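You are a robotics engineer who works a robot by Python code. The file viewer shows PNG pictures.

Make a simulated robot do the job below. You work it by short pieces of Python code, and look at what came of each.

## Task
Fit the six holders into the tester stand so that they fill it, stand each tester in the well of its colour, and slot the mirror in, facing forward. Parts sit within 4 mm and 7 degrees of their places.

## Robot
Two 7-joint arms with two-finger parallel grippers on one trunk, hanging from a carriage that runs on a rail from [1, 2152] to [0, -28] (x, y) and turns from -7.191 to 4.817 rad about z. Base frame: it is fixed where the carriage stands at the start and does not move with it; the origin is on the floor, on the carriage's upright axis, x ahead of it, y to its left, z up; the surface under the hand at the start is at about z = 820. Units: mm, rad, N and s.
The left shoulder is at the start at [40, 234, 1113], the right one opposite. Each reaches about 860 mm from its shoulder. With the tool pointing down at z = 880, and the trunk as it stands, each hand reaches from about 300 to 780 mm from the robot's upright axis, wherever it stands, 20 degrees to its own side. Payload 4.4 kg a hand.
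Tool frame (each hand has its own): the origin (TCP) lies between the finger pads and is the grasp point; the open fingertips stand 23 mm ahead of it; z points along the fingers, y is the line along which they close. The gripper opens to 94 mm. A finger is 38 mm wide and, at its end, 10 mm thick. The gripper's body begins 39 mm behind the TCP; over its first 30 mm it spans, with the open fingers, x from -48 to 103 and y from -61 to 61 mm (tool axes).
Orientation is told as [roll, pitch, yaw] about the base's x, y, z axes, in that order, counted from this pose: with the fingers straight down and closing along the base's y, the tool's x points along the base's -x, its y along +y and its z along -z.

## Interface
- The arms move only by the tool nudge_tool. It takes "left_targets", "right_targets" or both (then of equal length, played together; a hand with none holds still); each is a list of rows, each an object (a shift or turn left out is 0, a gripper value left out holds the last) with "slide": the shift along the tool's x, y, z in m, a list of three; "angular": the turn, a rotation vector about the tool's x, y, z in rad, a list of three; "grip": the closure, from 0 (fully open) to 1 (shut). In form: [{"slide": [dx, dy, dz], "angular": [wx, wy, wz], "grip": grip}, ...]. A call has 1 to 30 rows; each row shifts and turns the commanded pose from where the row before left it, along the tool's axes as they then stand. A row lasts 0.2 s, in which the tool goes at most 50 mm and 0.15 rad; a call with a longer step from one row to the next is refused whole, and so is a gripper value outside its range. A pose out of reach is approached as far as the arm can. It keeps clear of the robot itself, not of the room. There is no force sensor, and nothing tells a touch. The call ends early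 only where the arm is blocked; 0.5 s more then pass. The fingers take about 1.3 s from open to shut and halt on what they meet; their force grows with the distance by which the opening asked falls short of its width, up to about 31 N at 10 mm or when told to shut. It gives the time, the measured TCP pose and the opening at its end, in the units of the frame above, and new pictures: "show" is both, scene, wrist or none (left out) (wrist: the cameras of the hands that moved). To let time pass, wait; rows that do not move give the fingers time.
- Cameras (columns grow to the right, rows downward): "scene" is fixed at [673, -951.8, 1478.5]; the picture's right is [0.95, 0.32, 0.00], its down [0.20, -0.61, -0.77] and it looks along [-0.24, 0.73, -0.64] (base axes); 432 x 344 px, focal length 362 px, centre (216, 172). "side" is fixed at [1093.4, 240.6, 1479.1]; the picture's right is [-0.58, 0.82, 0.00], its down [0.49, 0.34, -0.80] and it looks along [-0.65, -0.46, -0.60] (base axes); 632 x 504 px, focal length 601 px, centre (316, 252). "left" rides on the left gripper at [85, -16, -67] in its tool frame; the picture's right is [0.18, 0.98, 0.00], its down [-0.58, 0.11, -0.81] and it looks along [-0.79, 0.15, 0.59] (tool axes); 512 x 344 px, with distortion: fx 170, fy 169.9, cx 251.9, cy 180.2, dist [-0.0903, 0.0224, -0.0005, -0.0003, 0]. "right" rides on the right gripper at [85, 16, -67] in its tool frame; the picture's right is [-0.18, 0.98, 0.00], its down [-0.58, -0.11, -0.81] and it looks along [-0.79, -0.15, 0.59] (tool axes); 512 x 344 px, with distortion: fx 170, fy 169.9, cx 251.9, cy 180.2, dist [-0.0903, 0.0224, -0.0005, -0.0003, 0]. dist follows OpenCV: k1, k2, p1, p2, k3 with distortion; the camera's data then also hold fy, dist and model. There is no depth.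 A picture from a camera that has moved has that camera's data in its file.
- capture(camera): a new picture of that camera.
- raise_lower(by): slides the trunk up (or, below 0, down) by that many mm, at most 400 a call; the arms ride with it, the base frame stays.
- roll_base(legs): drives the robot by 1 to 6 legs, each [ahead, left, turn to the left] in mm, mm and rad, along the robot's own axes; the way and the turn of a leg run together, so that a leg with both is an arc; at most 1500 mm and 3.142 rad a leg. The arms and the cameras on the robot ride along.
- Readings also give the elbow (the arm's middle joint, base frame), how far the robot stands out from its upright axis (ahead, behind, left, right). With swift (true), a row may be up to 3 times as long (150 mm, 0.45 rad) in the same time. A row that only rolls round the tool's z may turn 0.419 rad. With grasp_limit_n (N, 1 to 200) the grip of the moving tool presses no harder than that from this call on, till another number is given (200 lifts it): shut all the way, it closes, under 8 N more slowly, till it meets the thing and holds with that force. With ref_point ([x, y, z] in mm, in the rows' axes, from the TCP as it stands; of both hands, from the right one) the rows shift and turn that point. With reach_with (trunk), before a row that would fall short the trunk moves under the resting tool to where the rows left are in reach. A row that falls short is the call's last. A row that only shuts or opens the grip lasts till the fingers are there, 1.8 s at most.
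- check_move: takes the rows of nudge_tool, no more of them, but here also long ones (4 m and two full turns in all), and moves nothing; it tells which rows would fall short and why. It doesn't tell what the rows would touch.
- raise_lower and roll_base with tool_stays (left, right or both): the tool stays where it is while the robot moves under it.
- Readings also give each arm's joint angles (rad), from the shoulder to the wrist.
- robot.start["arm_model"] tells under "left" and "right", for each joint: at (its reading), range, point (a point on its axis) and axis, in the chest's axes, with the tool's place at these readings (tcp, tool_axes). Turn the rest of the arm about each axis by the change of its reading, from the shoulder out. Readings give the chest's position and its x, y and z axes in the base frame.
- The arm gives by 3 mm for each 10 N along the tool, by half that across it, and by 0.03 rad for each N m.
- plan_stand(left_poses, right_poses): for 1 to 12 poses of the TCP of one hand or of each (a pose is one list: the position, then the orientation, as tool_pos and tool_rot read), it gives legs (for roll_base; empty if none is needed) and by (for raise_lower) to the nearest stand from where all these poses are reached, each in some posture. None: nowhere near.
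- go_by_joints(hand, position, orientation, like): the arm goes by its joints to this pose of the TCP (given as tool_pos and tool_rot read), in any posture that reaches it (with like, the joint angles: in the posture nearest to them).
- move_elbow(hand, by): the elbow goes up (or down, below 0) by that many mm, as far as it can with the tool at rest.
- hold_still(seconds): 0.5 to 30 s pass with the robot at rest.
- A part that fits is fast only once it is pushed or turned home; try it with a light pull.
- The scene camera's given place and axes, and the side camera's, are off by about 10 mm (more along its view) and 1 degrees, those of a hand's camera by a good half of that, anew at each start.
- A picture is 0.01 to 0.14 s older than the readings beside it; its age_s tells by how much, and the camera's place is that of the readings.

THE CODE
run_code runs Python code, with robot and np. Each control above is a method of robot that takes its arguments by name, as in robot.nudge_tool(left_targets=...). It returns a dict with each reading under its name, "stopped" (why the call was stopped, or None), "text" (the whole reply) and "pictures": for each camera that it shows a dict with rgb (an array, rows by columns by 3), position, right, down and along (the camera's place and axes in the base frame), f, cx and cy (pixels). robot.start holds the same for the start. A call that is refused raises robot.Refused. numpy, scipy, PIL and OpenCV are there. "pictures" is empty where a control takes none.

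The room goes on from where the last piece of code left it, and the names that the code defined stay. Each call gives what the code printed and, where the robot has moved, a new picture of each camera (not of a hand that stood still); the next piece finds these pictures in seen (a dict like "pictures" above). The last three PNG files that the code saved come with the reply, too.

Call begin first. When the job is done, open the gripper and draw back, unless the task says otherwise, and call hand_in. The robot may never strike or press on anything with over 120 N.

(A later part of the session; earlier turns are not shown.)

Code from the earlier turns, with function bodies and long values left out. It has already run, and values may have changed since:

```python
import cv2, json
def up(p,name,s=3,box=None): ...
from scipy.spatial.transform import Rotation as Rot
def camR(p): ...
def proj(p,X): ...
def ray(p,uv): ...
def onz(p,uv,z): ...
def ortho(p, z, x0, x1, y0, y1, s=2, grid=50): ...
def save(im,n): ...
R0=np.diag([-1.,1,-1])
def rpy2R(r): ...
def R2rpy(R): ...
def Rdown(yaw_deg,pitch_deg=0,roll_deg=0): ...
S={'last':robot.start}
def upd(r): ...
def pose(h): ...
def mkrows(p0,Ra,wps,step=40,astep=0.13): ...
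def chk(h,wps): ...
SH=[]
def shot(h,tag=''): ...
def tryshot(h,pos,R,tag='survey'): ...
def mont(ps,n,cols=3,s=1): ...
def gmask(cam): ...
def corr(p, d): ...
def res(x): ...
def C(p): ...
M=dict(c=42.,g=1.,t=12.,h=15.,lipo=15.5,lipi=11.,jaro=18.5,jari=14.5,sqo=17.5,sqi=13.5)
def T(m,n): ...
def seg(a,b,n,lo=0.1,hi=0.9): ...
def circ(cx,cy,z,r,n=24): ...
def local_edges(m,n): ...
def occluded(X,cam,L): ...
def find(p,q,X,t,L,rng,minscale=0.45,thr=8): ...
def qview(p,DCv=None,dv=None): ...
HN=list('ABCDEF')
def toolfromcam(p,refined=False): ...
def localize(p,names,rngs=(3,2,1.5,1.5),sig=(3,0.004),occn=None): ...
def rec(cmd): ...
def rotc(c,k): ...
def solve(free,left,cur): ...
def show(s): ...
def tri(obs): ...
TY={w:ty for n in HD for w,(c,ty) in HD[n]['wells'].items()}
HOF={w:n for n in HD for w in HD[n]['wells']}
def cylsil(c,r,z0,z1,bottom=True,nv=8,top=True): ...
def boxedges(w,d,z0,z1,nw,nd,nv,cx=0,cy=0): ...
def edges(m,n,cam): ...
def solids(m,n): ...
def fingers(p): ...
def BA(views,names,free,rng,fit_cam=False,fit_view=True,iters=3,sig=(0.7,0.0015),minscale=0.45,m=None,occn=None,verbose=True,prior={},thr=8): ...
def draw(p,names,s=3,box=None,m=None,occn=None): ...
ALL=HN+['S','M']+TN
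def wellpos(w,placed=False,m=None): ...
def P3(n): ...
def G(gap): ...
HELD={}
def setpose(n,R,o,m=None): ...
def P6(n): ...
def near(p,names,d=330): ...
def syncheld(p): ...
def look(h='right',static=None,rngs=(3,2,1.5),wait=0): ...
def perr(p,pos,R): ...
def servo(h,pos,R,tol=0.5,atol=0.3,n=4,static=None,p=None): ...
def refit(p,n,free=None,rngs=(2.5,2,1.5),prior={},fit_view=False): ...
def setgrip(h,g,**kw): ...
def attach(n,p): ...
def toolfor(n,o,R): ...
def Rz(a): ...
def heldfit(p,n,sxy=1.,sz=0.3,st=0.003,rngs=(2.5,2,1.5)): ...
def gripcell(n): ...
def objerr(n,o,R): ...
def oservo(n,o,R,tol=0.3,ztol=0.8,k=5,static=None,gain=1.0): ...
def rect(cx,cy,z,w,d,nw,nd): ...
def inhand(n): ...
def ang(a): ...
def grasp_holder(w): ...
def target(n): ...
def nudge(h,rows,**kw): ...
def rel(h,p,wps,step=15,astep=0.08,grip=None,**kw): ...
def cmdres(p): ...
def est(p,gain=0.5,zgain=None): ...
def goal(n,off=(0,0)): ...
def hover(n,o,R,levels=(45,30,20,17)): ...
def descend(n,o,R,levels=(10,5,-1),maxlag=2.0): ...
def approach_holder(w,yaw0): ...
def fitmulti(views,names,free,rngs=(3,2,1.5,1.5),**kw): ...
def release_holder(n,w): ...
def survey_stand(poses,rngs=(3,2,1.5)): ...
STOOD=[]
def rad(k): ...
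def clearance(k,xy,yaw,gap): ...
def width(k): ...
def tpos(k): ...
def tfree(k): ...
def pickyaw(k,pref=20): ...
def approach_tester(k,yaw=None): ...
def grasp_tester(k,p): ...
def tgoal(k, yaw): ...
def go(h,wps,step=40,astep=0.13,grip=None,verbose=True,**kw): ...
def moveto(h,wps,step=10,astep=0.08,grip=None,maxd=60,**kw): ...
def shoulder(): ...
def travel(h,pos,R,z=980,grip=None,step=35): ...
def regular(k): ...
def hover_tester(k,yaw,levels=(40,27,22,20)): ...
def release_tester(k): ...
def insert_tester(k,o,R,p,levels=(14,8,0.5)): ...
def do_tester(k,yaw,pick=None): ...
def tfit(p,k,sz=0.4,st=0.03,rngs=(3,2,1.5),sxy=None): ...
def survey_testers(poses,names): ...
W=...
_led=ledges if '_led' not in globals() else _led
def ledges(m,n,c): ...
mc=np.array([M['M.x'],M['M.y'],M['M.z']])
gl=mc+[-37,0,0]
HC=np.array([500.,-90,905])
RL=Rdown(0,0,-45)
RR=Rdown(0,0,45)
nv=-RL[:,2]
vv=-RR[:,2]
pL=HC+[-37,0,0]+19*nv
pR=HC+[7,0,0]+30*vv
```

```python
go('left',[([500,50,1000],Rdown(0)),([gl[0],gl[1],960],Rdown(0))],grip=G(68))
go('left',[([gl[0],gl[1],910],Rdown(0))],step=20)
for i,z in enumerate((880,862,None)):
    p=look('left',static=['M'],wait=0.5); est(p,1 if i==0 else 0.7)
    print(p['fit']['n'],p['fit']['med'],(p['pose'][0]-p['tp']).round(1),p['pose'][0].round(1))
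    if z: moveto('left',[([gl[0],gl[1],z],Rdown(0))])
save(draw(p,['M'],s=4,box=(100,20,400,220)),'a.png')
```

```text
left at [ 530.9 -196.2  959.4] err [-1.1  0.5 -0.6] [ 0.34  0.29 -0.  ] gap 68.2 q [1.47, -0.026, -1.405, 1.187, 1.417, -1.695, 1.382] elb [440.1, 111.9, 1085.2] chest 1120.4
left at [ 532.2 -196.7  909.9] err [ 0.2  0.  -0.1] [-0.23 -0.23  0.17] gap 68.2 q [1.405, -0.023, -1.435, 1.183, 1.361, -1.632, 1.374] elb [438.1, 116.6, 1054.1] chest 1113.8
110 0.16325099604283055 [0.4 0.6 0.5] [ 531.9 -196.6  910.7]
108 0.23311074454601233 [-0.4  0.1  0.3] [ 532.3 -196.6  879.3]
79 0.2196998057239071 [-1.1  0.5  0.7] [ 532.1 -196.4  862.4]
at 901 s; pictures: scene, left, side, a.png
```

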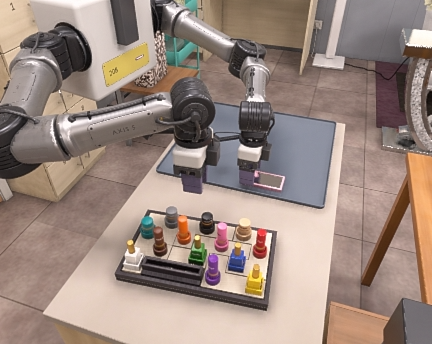

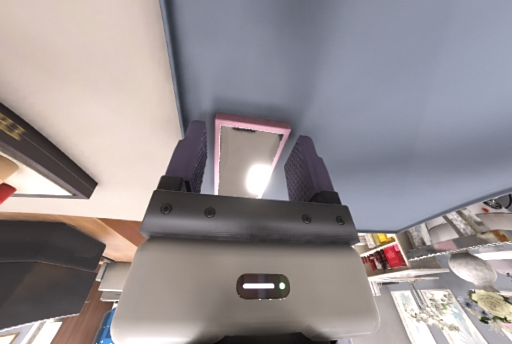

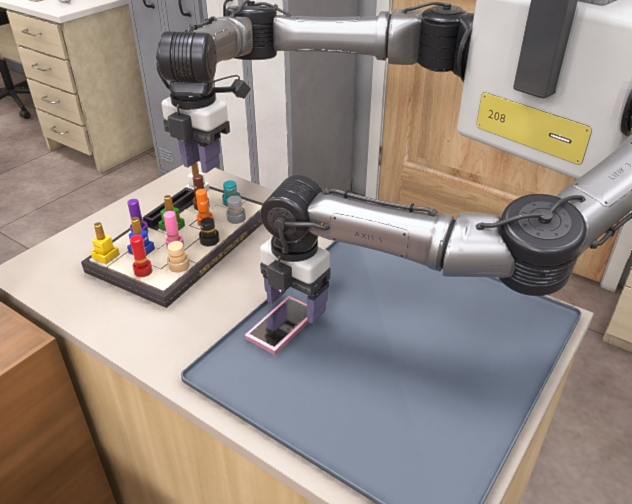

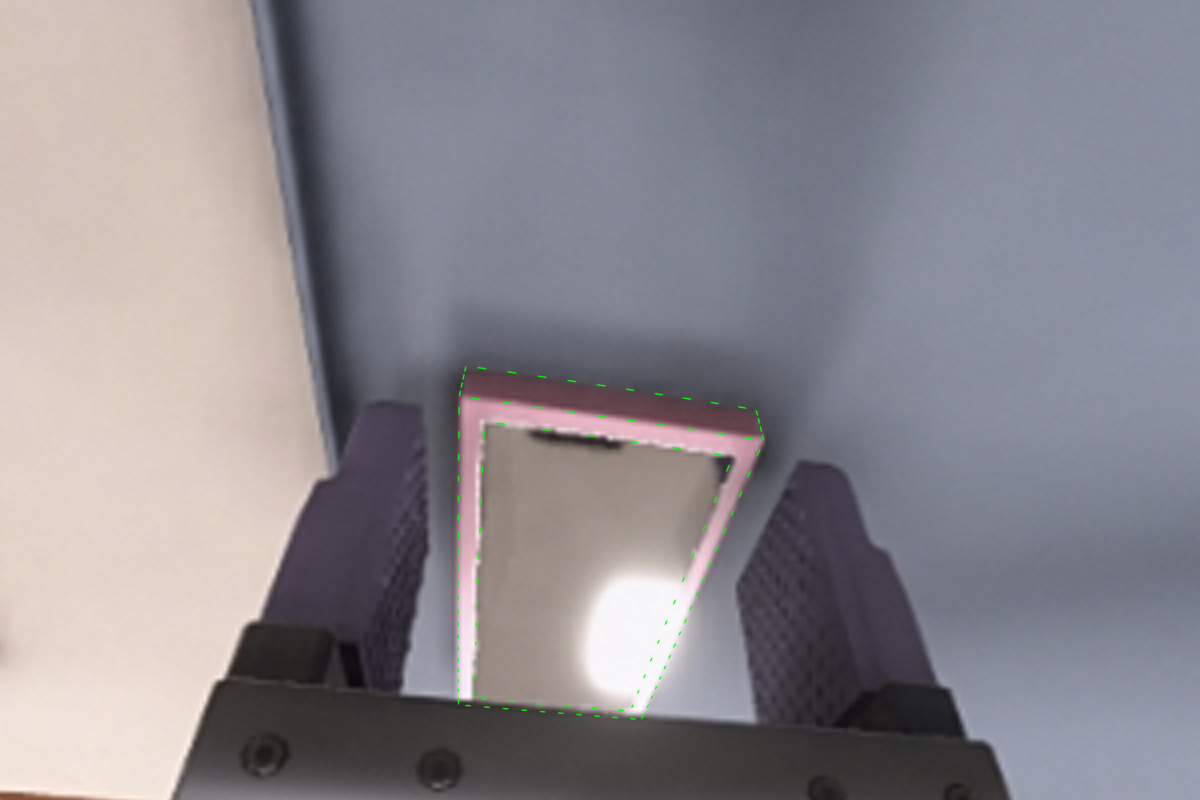

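```python
moveto('left',[([gl[0],gl[1],847.6],Rdown(0))],step=5)
p=look('left',static=['M'],wait=0.5); print(p['pose'][0].round(1),p['tp']); attach('M',p)
setgrip('left',1.0)
p1=look('left',static=['S']); refit(p1,'M',P6('M'),prior={'M.z':(M['M.z'],.5),'M.rx':(M['M.rx'],.02),'M.ry':(M['M.ry'],.02)}); attach('M',p1); print(inhand('M'))
nudge('left',[{'slide':[0,0,-0.005]}]*5)
p2=look('left',static=['S'],wait=1); refit(p2,'M',P6('M'),prior={'M.z':(M['M.z'],.5),'M.rx':(M['M.rx'],.03),'M.ry':(M['M.ry'],.03)}); attach('M',p2); print(inhand('M'))
save(np.hstack([cv2.resize(p1['rgb'][60:220,150:350],None,fx=4,fy=4,interpolation=cv2.INTER_CUBIC),draw(p2,['M'],s=4,box=(150,60,350,220))]),'a.png')
ps=shot('side'); SH.pop(); save(draw(ps,['M'],s=6,box=(220,230,370,370)),'b.png')
```

```text
[ 532.4 -196.6  848. ] [ 533.3 -195.9  847.4]
  gap 57.1
  refit M d [ 0.21 -0.29  0.07  0.44  0.47 -0.34] n 42 inl 35 med 0.2
(array([-36.77,  -0.48,  14.58]), array([ 0.29, -0.35,  0.32]))
  refit M d [ 0.58  0.02  0.03  0.23  0.36 -0.46] n 42 inl 35 med 0.13
(array([-37.35,  -0.47,  14.55]), array([ 0.65, -0.82,  0.55]))
at 907 s; pictures: scene, left, side, a.png, b.png
```

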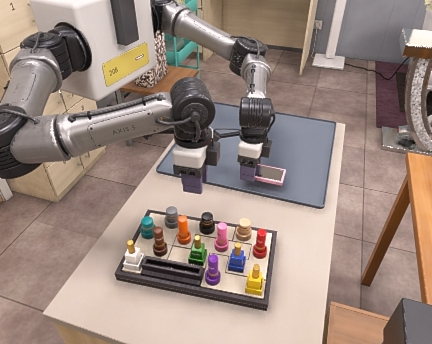

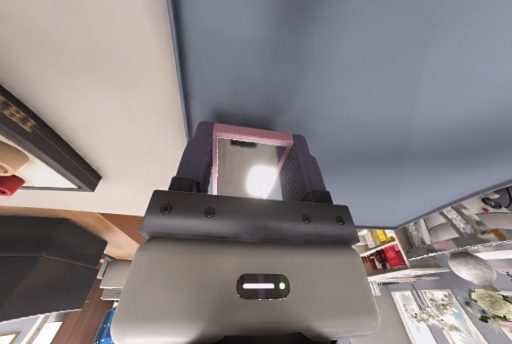

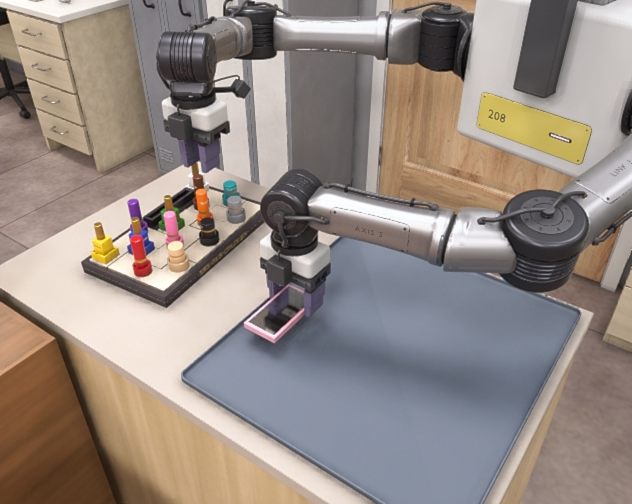

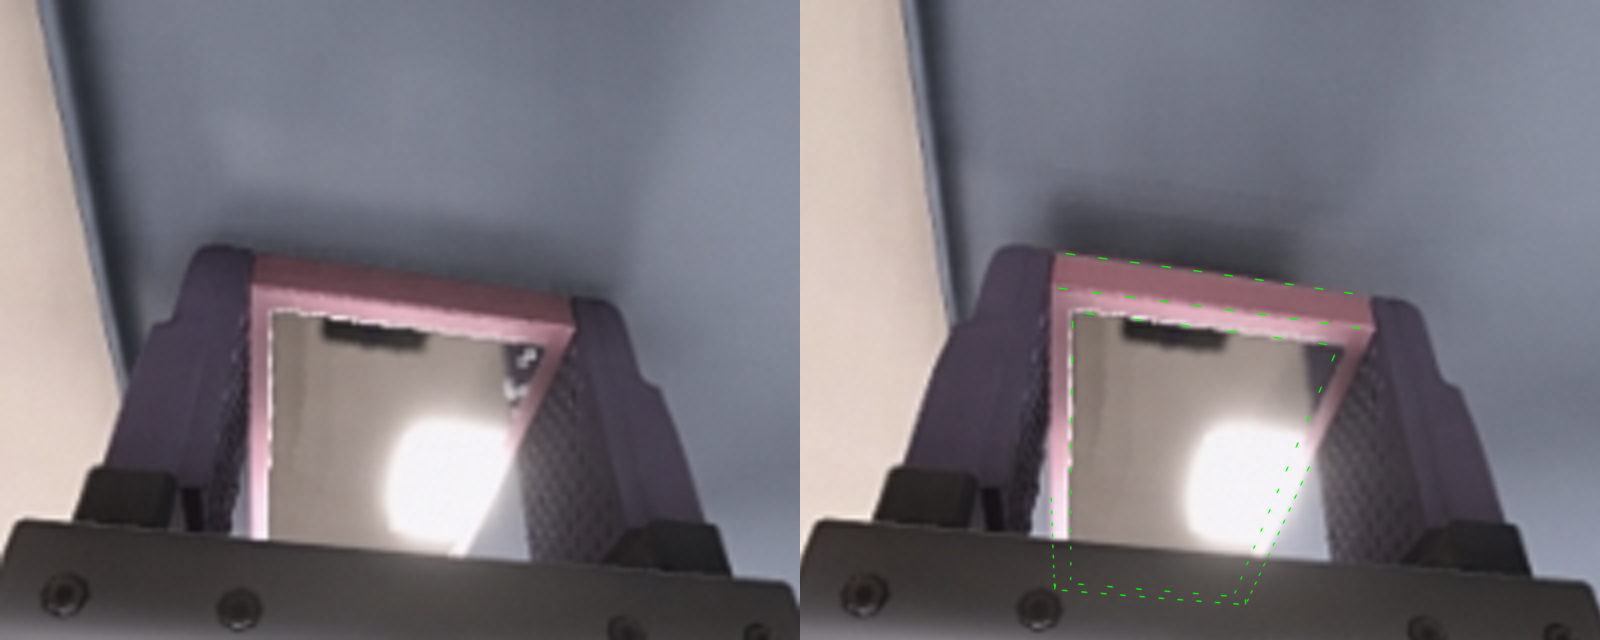

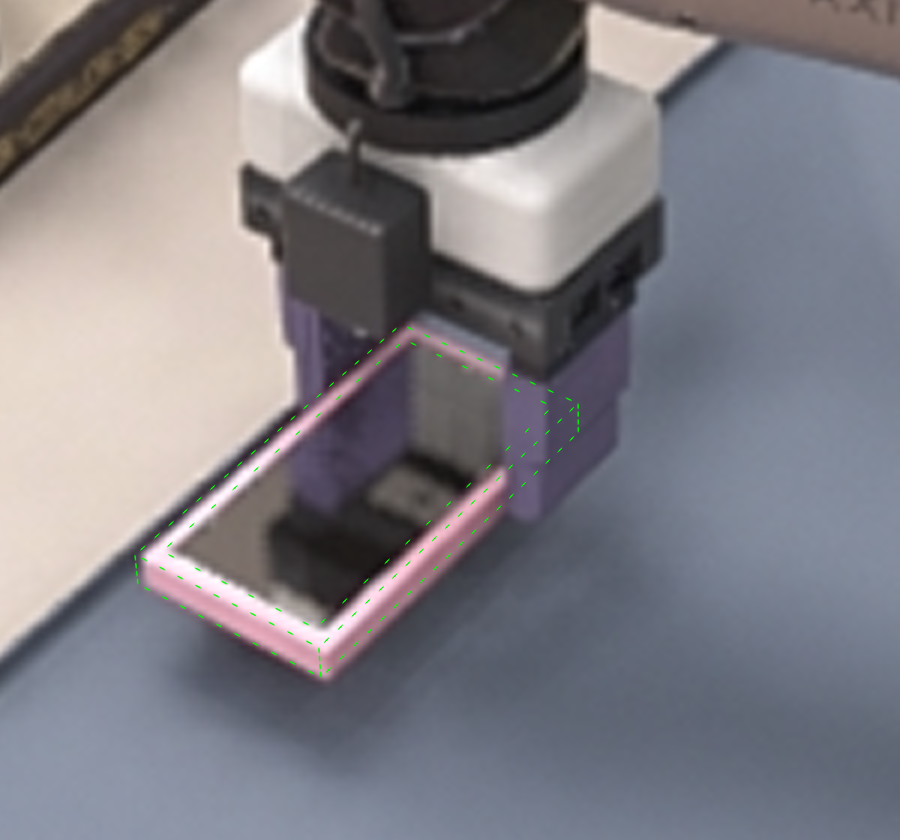

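```python
HELD['M']=('left',R0.copy(),np.array([-37.,-0.4,14.6]))
go('left',[([gl[0],gl[1],915],Rdown(0))],step=12)
go('left',[(pL,RL)],step=15,astep=0.07)
pl=look('left',static=['M'],wait=1,rngs=()) if False else None
pl=shot('left'); SH.pop(); syncheld(pl); print([round(M[k],3) for k in P6('M')])
go('right',[([500,-300,1030],Rdown(0,0,15)),(pR+110*vv,RR)],step=25,astep=0.1,grip=G(32))
go('right',[(pR+70*vv,RR)],step=15)
upd(robot.hold_still(seconds=0.5)); pr=shot('right'); SH.pop(); pl=shot('left'); SH.pop(); syncheld(pl)
save(np.vstack([draw(pr,['M'],s=4,box=(120,20,380,220)),draw(pl,['M'],s=4,box=(120,20,380,220))]),'a.png')
```

```text
left at [ 531.1 -197.   914.7] err [-0.9 -0.3 -0.3] [ 0.11  0.17 -0.  ] gap 57.1 q [1.41, -0.024, -1.426, 1.187, 1.367, -1.648, 1.377] elb [437.0, 114.4, 1056.0] chest 1114.1
left at [462.9 -75.4 917.7] err [-0.1  1.2 -0.7] [-0.38 -0.23  0.11] gap 57.1 q [1.047, 0.59, -1.161, 2.011, 1.293, -1.042, 1.456] elb [401.9, 349.3, 958.7] chest 1112.1
[499.811, -86.489, 908.074, -0.003, -0.794, -0.004]
right at [ 506.  -190.9 1005. ] err [-1.  -1.9  1. ] [ 0.21  0.06 -0.23] gap 31.9 q [1.288, 0.667, -1.14, 1.681, 1.939, -1.285, 0.754] elb [255.7, -499.8, 1037.0] chest 1113.8
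right at [ 506.8 -160.4  975.3] err [-0.2  0.3 -0.4] [ 0.21  0.06 -0.23] gap 31.9 q [1.248, 0.616, -1.171, 1.689, 1.876, -1.225, 0.778] elb [266.5, -485.9, 1022.9] chest 1113.7
at 915 s; pictures: scene, right, left, side, a.png
```

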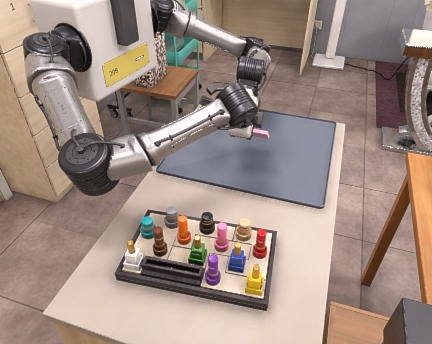

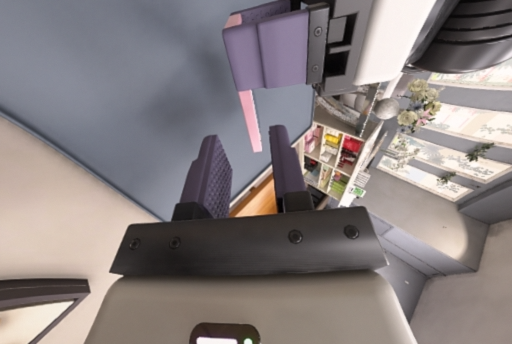

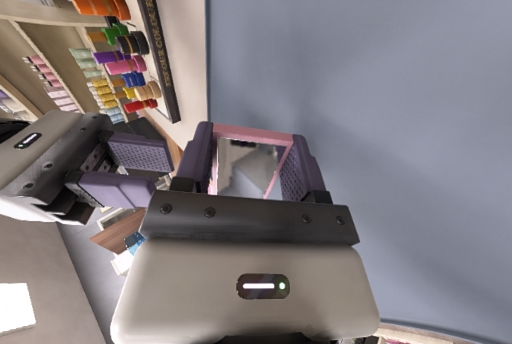

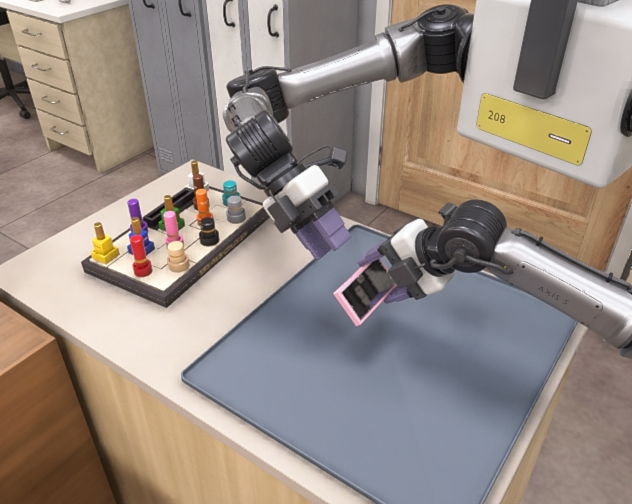

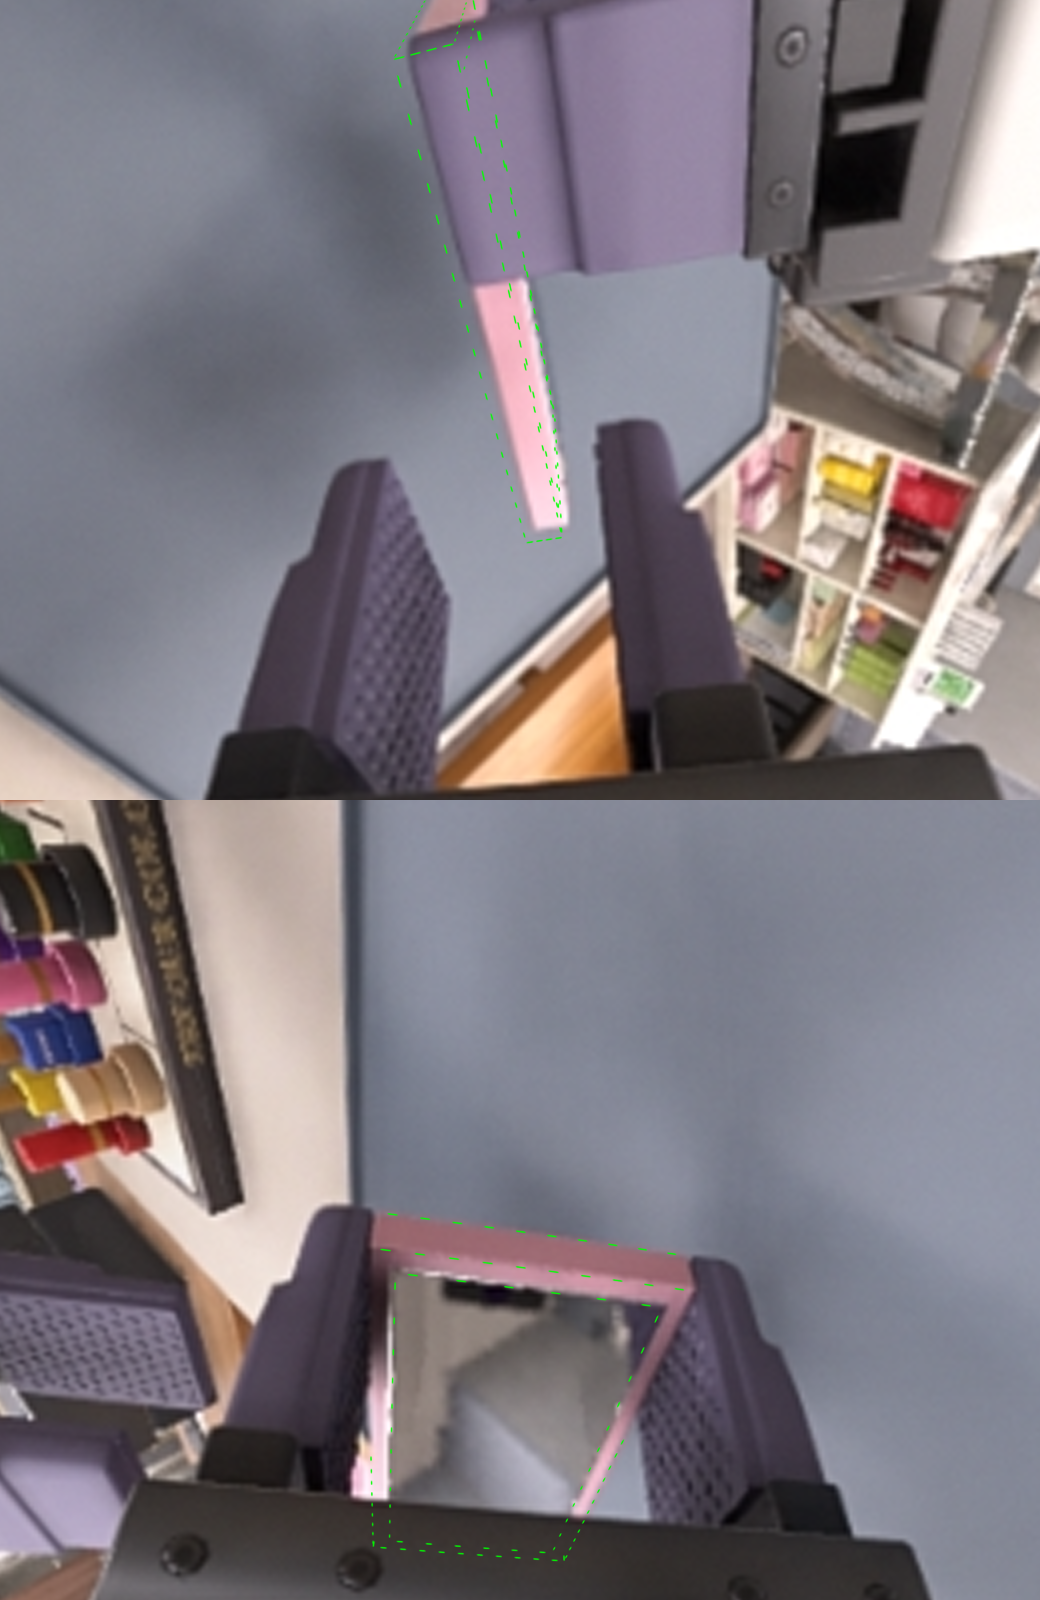

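```python
r=upd(robot.move_elbow(hand='right',by=60)); print(r['right_elbow'],r['right_tool_pos'])
_fing=fingers if '_fing' not in globals() else _fing
XO=[]
def fingers(p): return _fing(p)+(XO if p['cam']!='left' else [])
def mlook():
    upd(robot.hold_still(seconds=0.5)); pr=shot('right'); SH.pop(); pl=shot('left'); SH.pop(); ps=shot('side'); SH.pop()
    XO[:]=_fing(pl); pr['pose']=toolfromcam(pr); return pr,pl,ps
def mframe():
    R,o=T(M,'M'); return R,o-R[:,2]*M['Mt']/2
pr,pl,ps=mlook(); syncheld(pl); m0=[M[k] for k in P6('M')]
M['M.x']-=2.5; M['M.y']+=1.2; M['M.z']+=1.2
prior={k:(v,2.5 if i<3 else 0.01) for i,(k,v) in enumerate(zip(P6('M'),m0))}
for rng in(4,3,2,1.5): BA([pr],['M'],P6('M'),rng,fit_view=False,prior=prior)
print(np.round([M[k]-v for k,v in zip(P6('M'),m0)],3))
def mgrasp(back):
    R,c=mframe(); u,v,n=R[:,0],-R[:,1],R[:,2]
    return c+7*u+(30+back)*v, np.c_[-u,n,-v]
print(mgrasp(0),pR,RR)
est(pr,1); moveto('right',[mgrasp(30)],step=8)
pr,pl,ps=mlook()
for rng in(4,3,2,1.5): BA([pr],['M'],P6('M'),rng,fit_view=False,prior=prior)
print(np.round([M[k]-v for k,v in zip(P6('M'),m0)],3)); tp,tR=mgrasp(30); print('err in tool',(tR.T@(pr['pose'][0]-tp)).round(2))
save(draw(pr,['M'],s=5,box=(140,20,380,220)),'a.png'); save(draw(ps,['M'],s=6,box=(270,190,450,340)),'b.png')
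```

```text
[264.4, -495.6, 1080.2] [506.7, -160.5, 975.2]
n 84 med 0.529
n 78 med 0.379
n 77 med 0.484
n 78 med 0.207
[-1.347  4.189 -0.351 -0.    -0.011  0.005]
(array([ 505.40835529, -107.00422407,  925.51746178]), array([[-0.99999447,  0.0009555 ,  0.00318556],
       [ 0.00289961,  0.71959022,  0.6943929 ],
       [-0.00162881,  0.6943983 , -0.71958902]])) [ 507.         -111.21320344  926.21320344] [[-1.          0.          0.        ]
 [ 0.          0.70710678  0.70710678]
 [ 0.          0.70710678 -0.70710678]]
n 71 med 0.37
n 66 med 0.275
n 66 med 0.269
n 66 med 0.279
[ 0.47   3.322 -0.211  0.001 -0.003 -0.003]
err in tool [-0.03  0.63 -0.84]
at 919 s; pictures: scene, right, side, a.png, b.png
```

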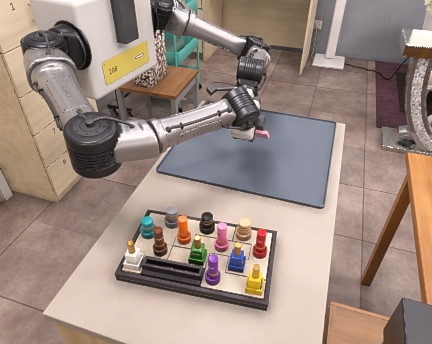

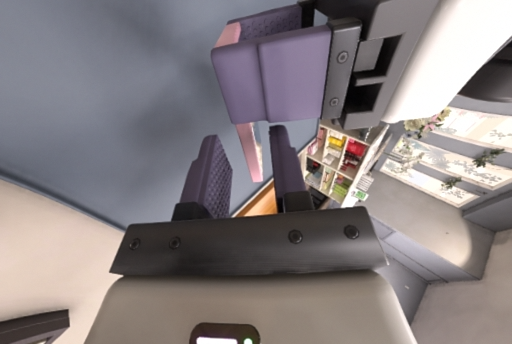

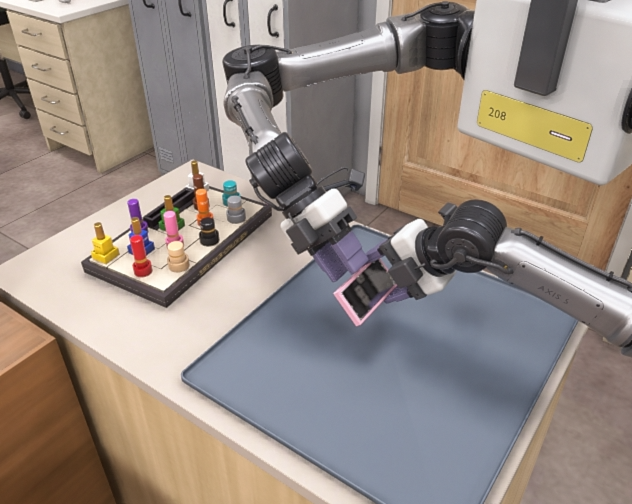

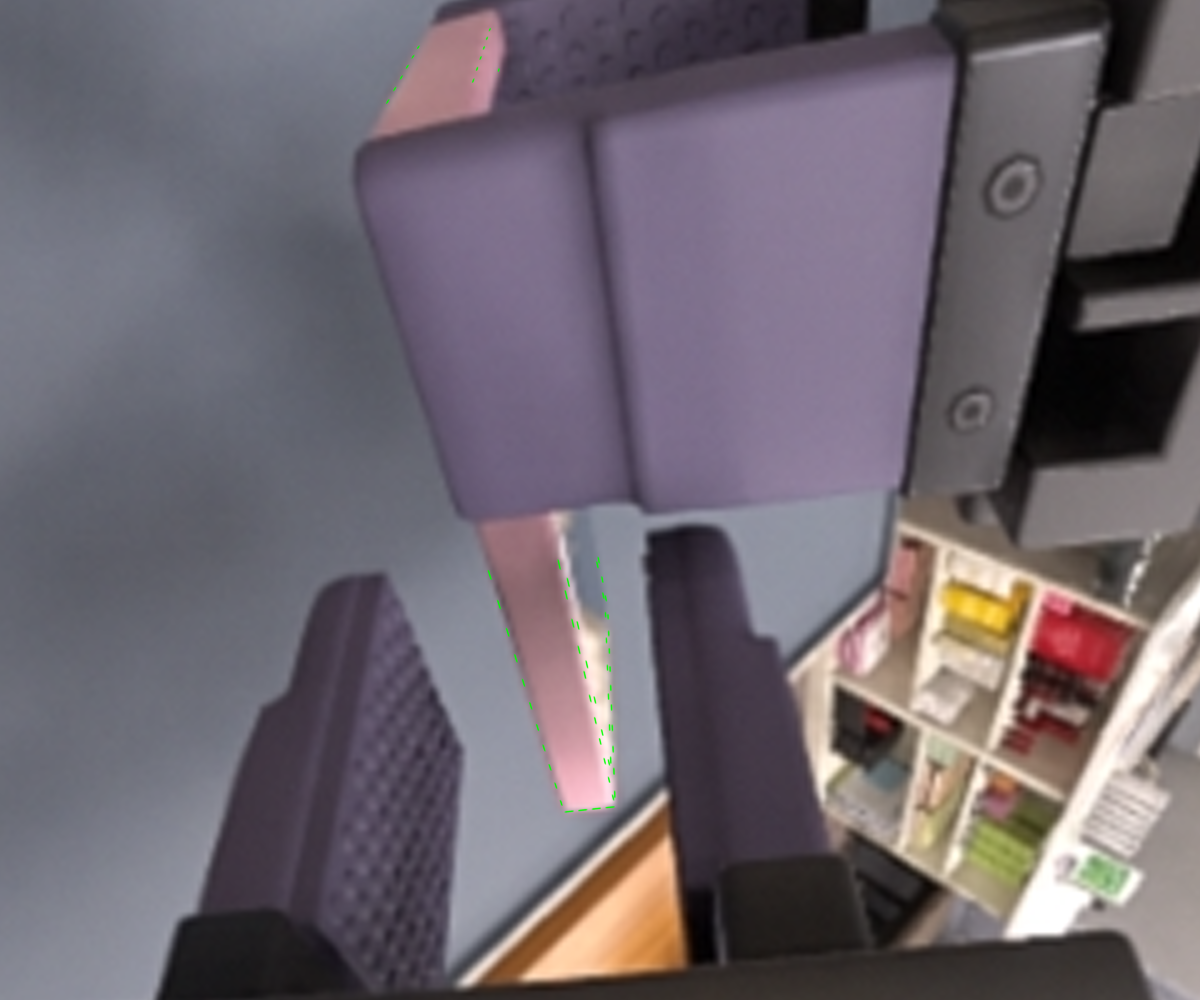

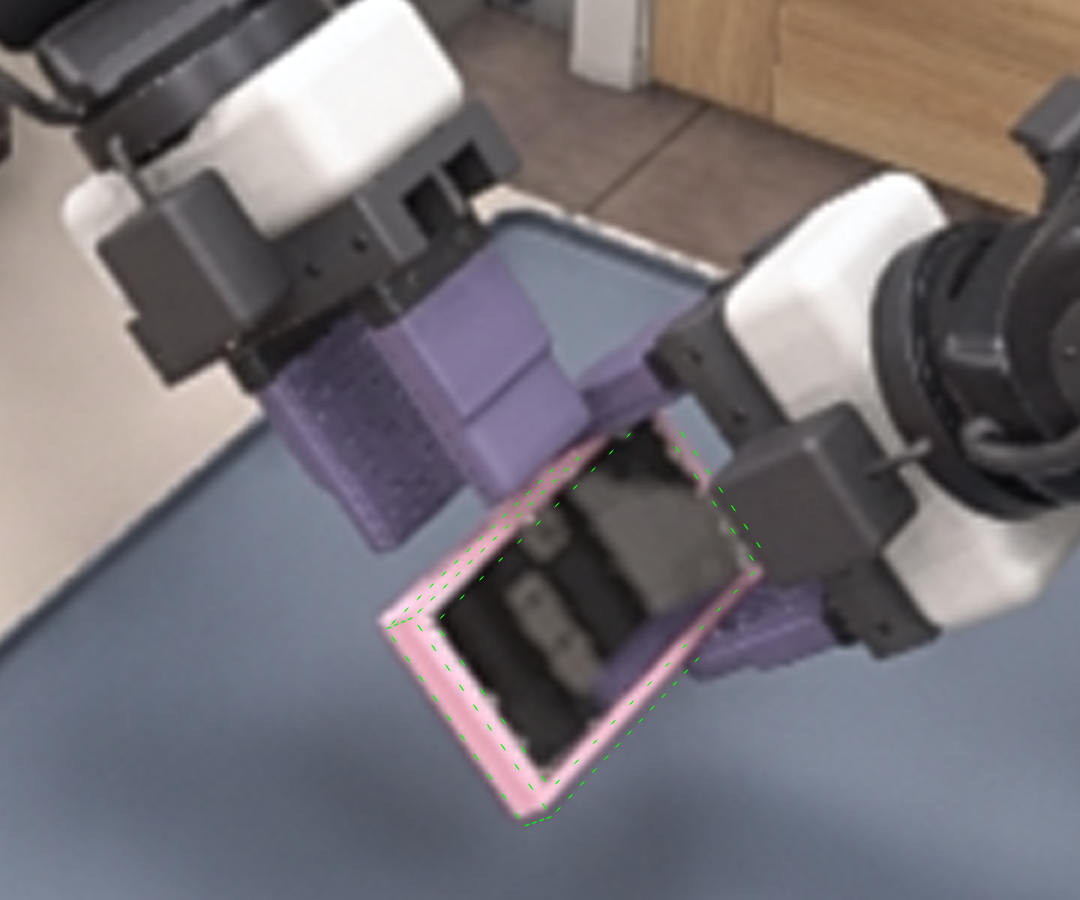

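```python
est(pr,1)
moveto('right',[mgrasp(0)],step=5)
pr,pl,ps=mlook()
for rng in(3,2,1.5): BA([pr],['M'],P6('M'),rng,fit_view=False,prior=prior)
tp,tR=mgrasp(0); e=tR.T@(pr['pose'][0]-tp); print('err in tool',e.round(2),np.degrees(Rot.from_matrix(tR.T@pr['pose'][1]).as_rotvec()).round(2))
save(draw(pr,['M'],s=5,box=(140,20,380,220)),'a.png')
if abs(e[1]+0.5)>0.7: nudge('right',[{'slide':[0,-(e[1]+0.5)/1000,0]}])
setgrip('right',1.0)
pr,pl,ps=mlook(); print(S['last']['left_finger_gap'],S['last']['right_finger_gap'])
save(draw(pr,['M'],s=5,box=(140,20,380,220)),'b.png'); save(draw(ps,['M'],s=6,box=(270,190,450,340)),'c.png')
```

```text
n 51 med 0.579
n 54 med 0.417
n 51 med 0.331
err in tool [ 0.68 -0.03 -1.35] [ 0.06  0.28 -0.16]
  gap 9.3
57.1 9.3
at 924 s; pictures: scene, right, side, a.png, b.png, c.png
```

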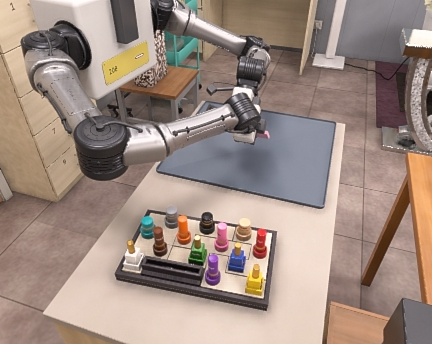

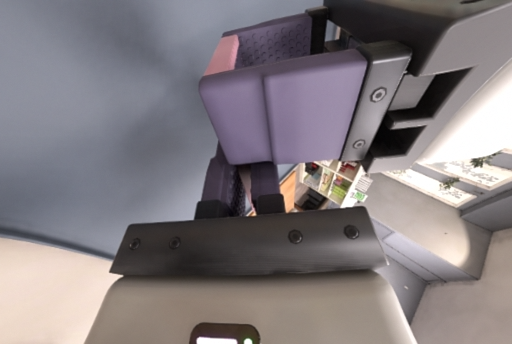

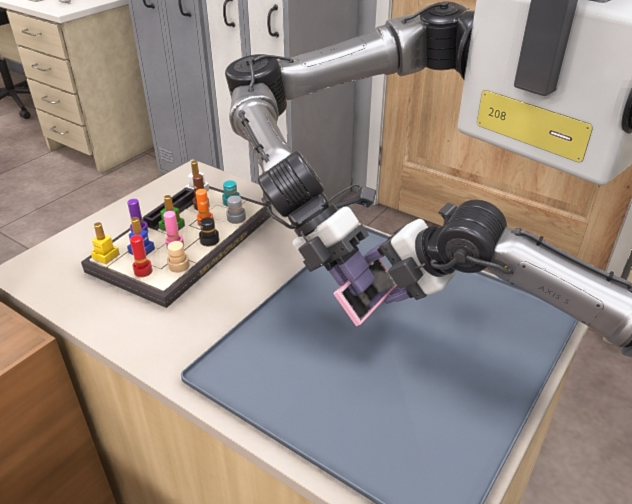

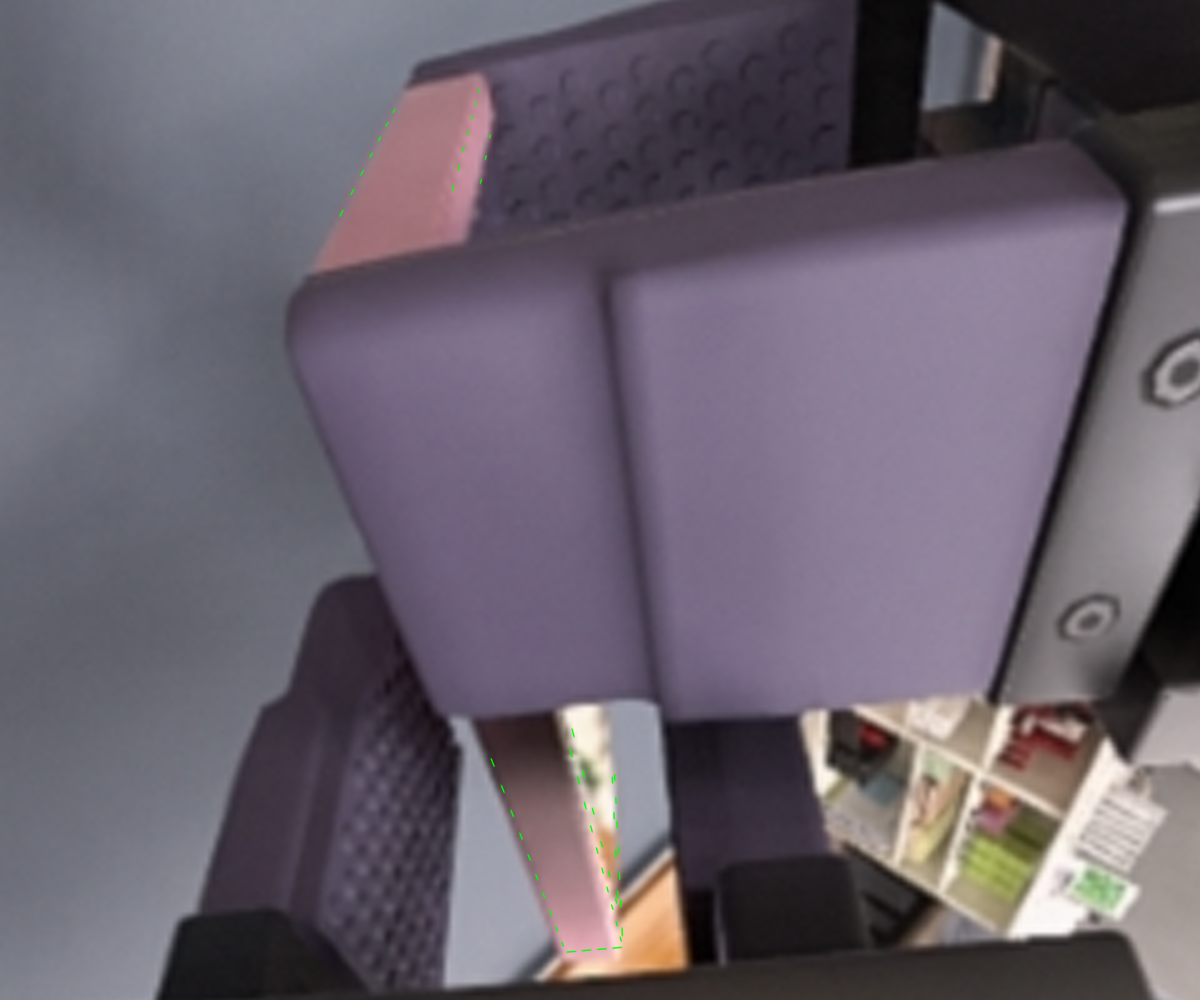

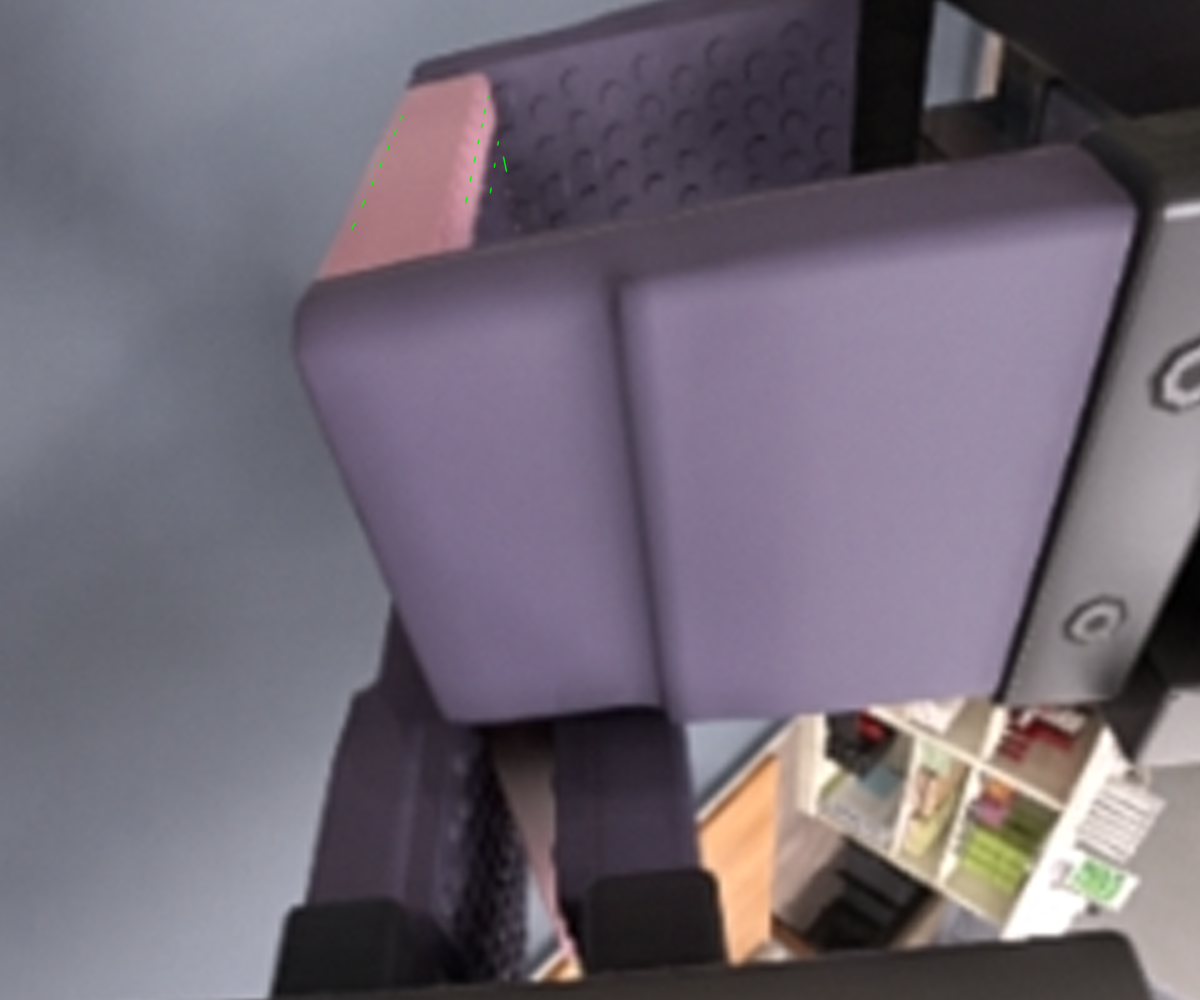

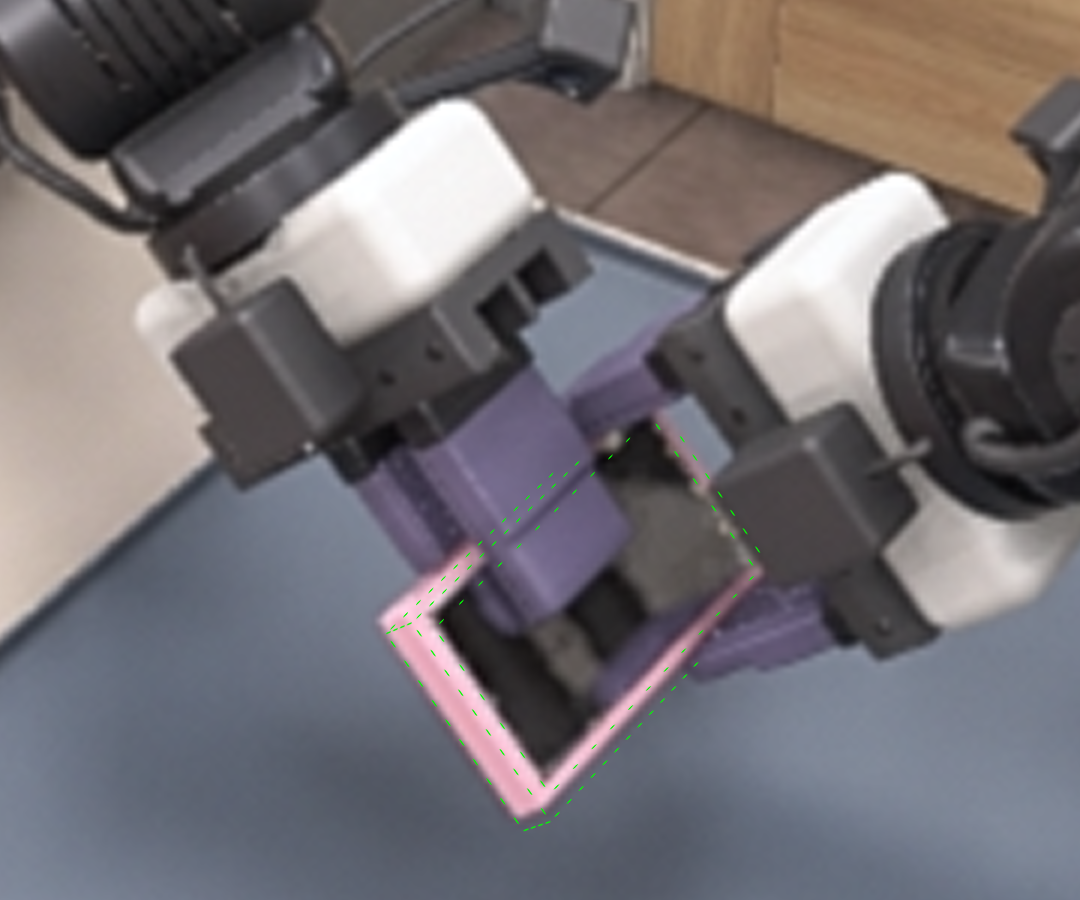

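```python
setgrip('left',G(68)); del HELD['M']
r=upd(robot.nudge_tool(left_targets=[{'slide':[0,0,-0.01]}]*4)); r=upd(robot.nudge_tool(left_targets=[{'slide':[0,0,-0.025]}]*2))
pr,pl,ps=mlook(); print(S['last']['right_finger_gap'])
save(draw(pr,['M'],s=5,box=(140,20,380,220)),'a.png'); save(draw(pl,['M'],s=5,box=(140,0,380,200)),'b.png')
```

```text
gap 68.0
9.3
at 927 s; pictures: scene, left, side, a.png, b.png
```

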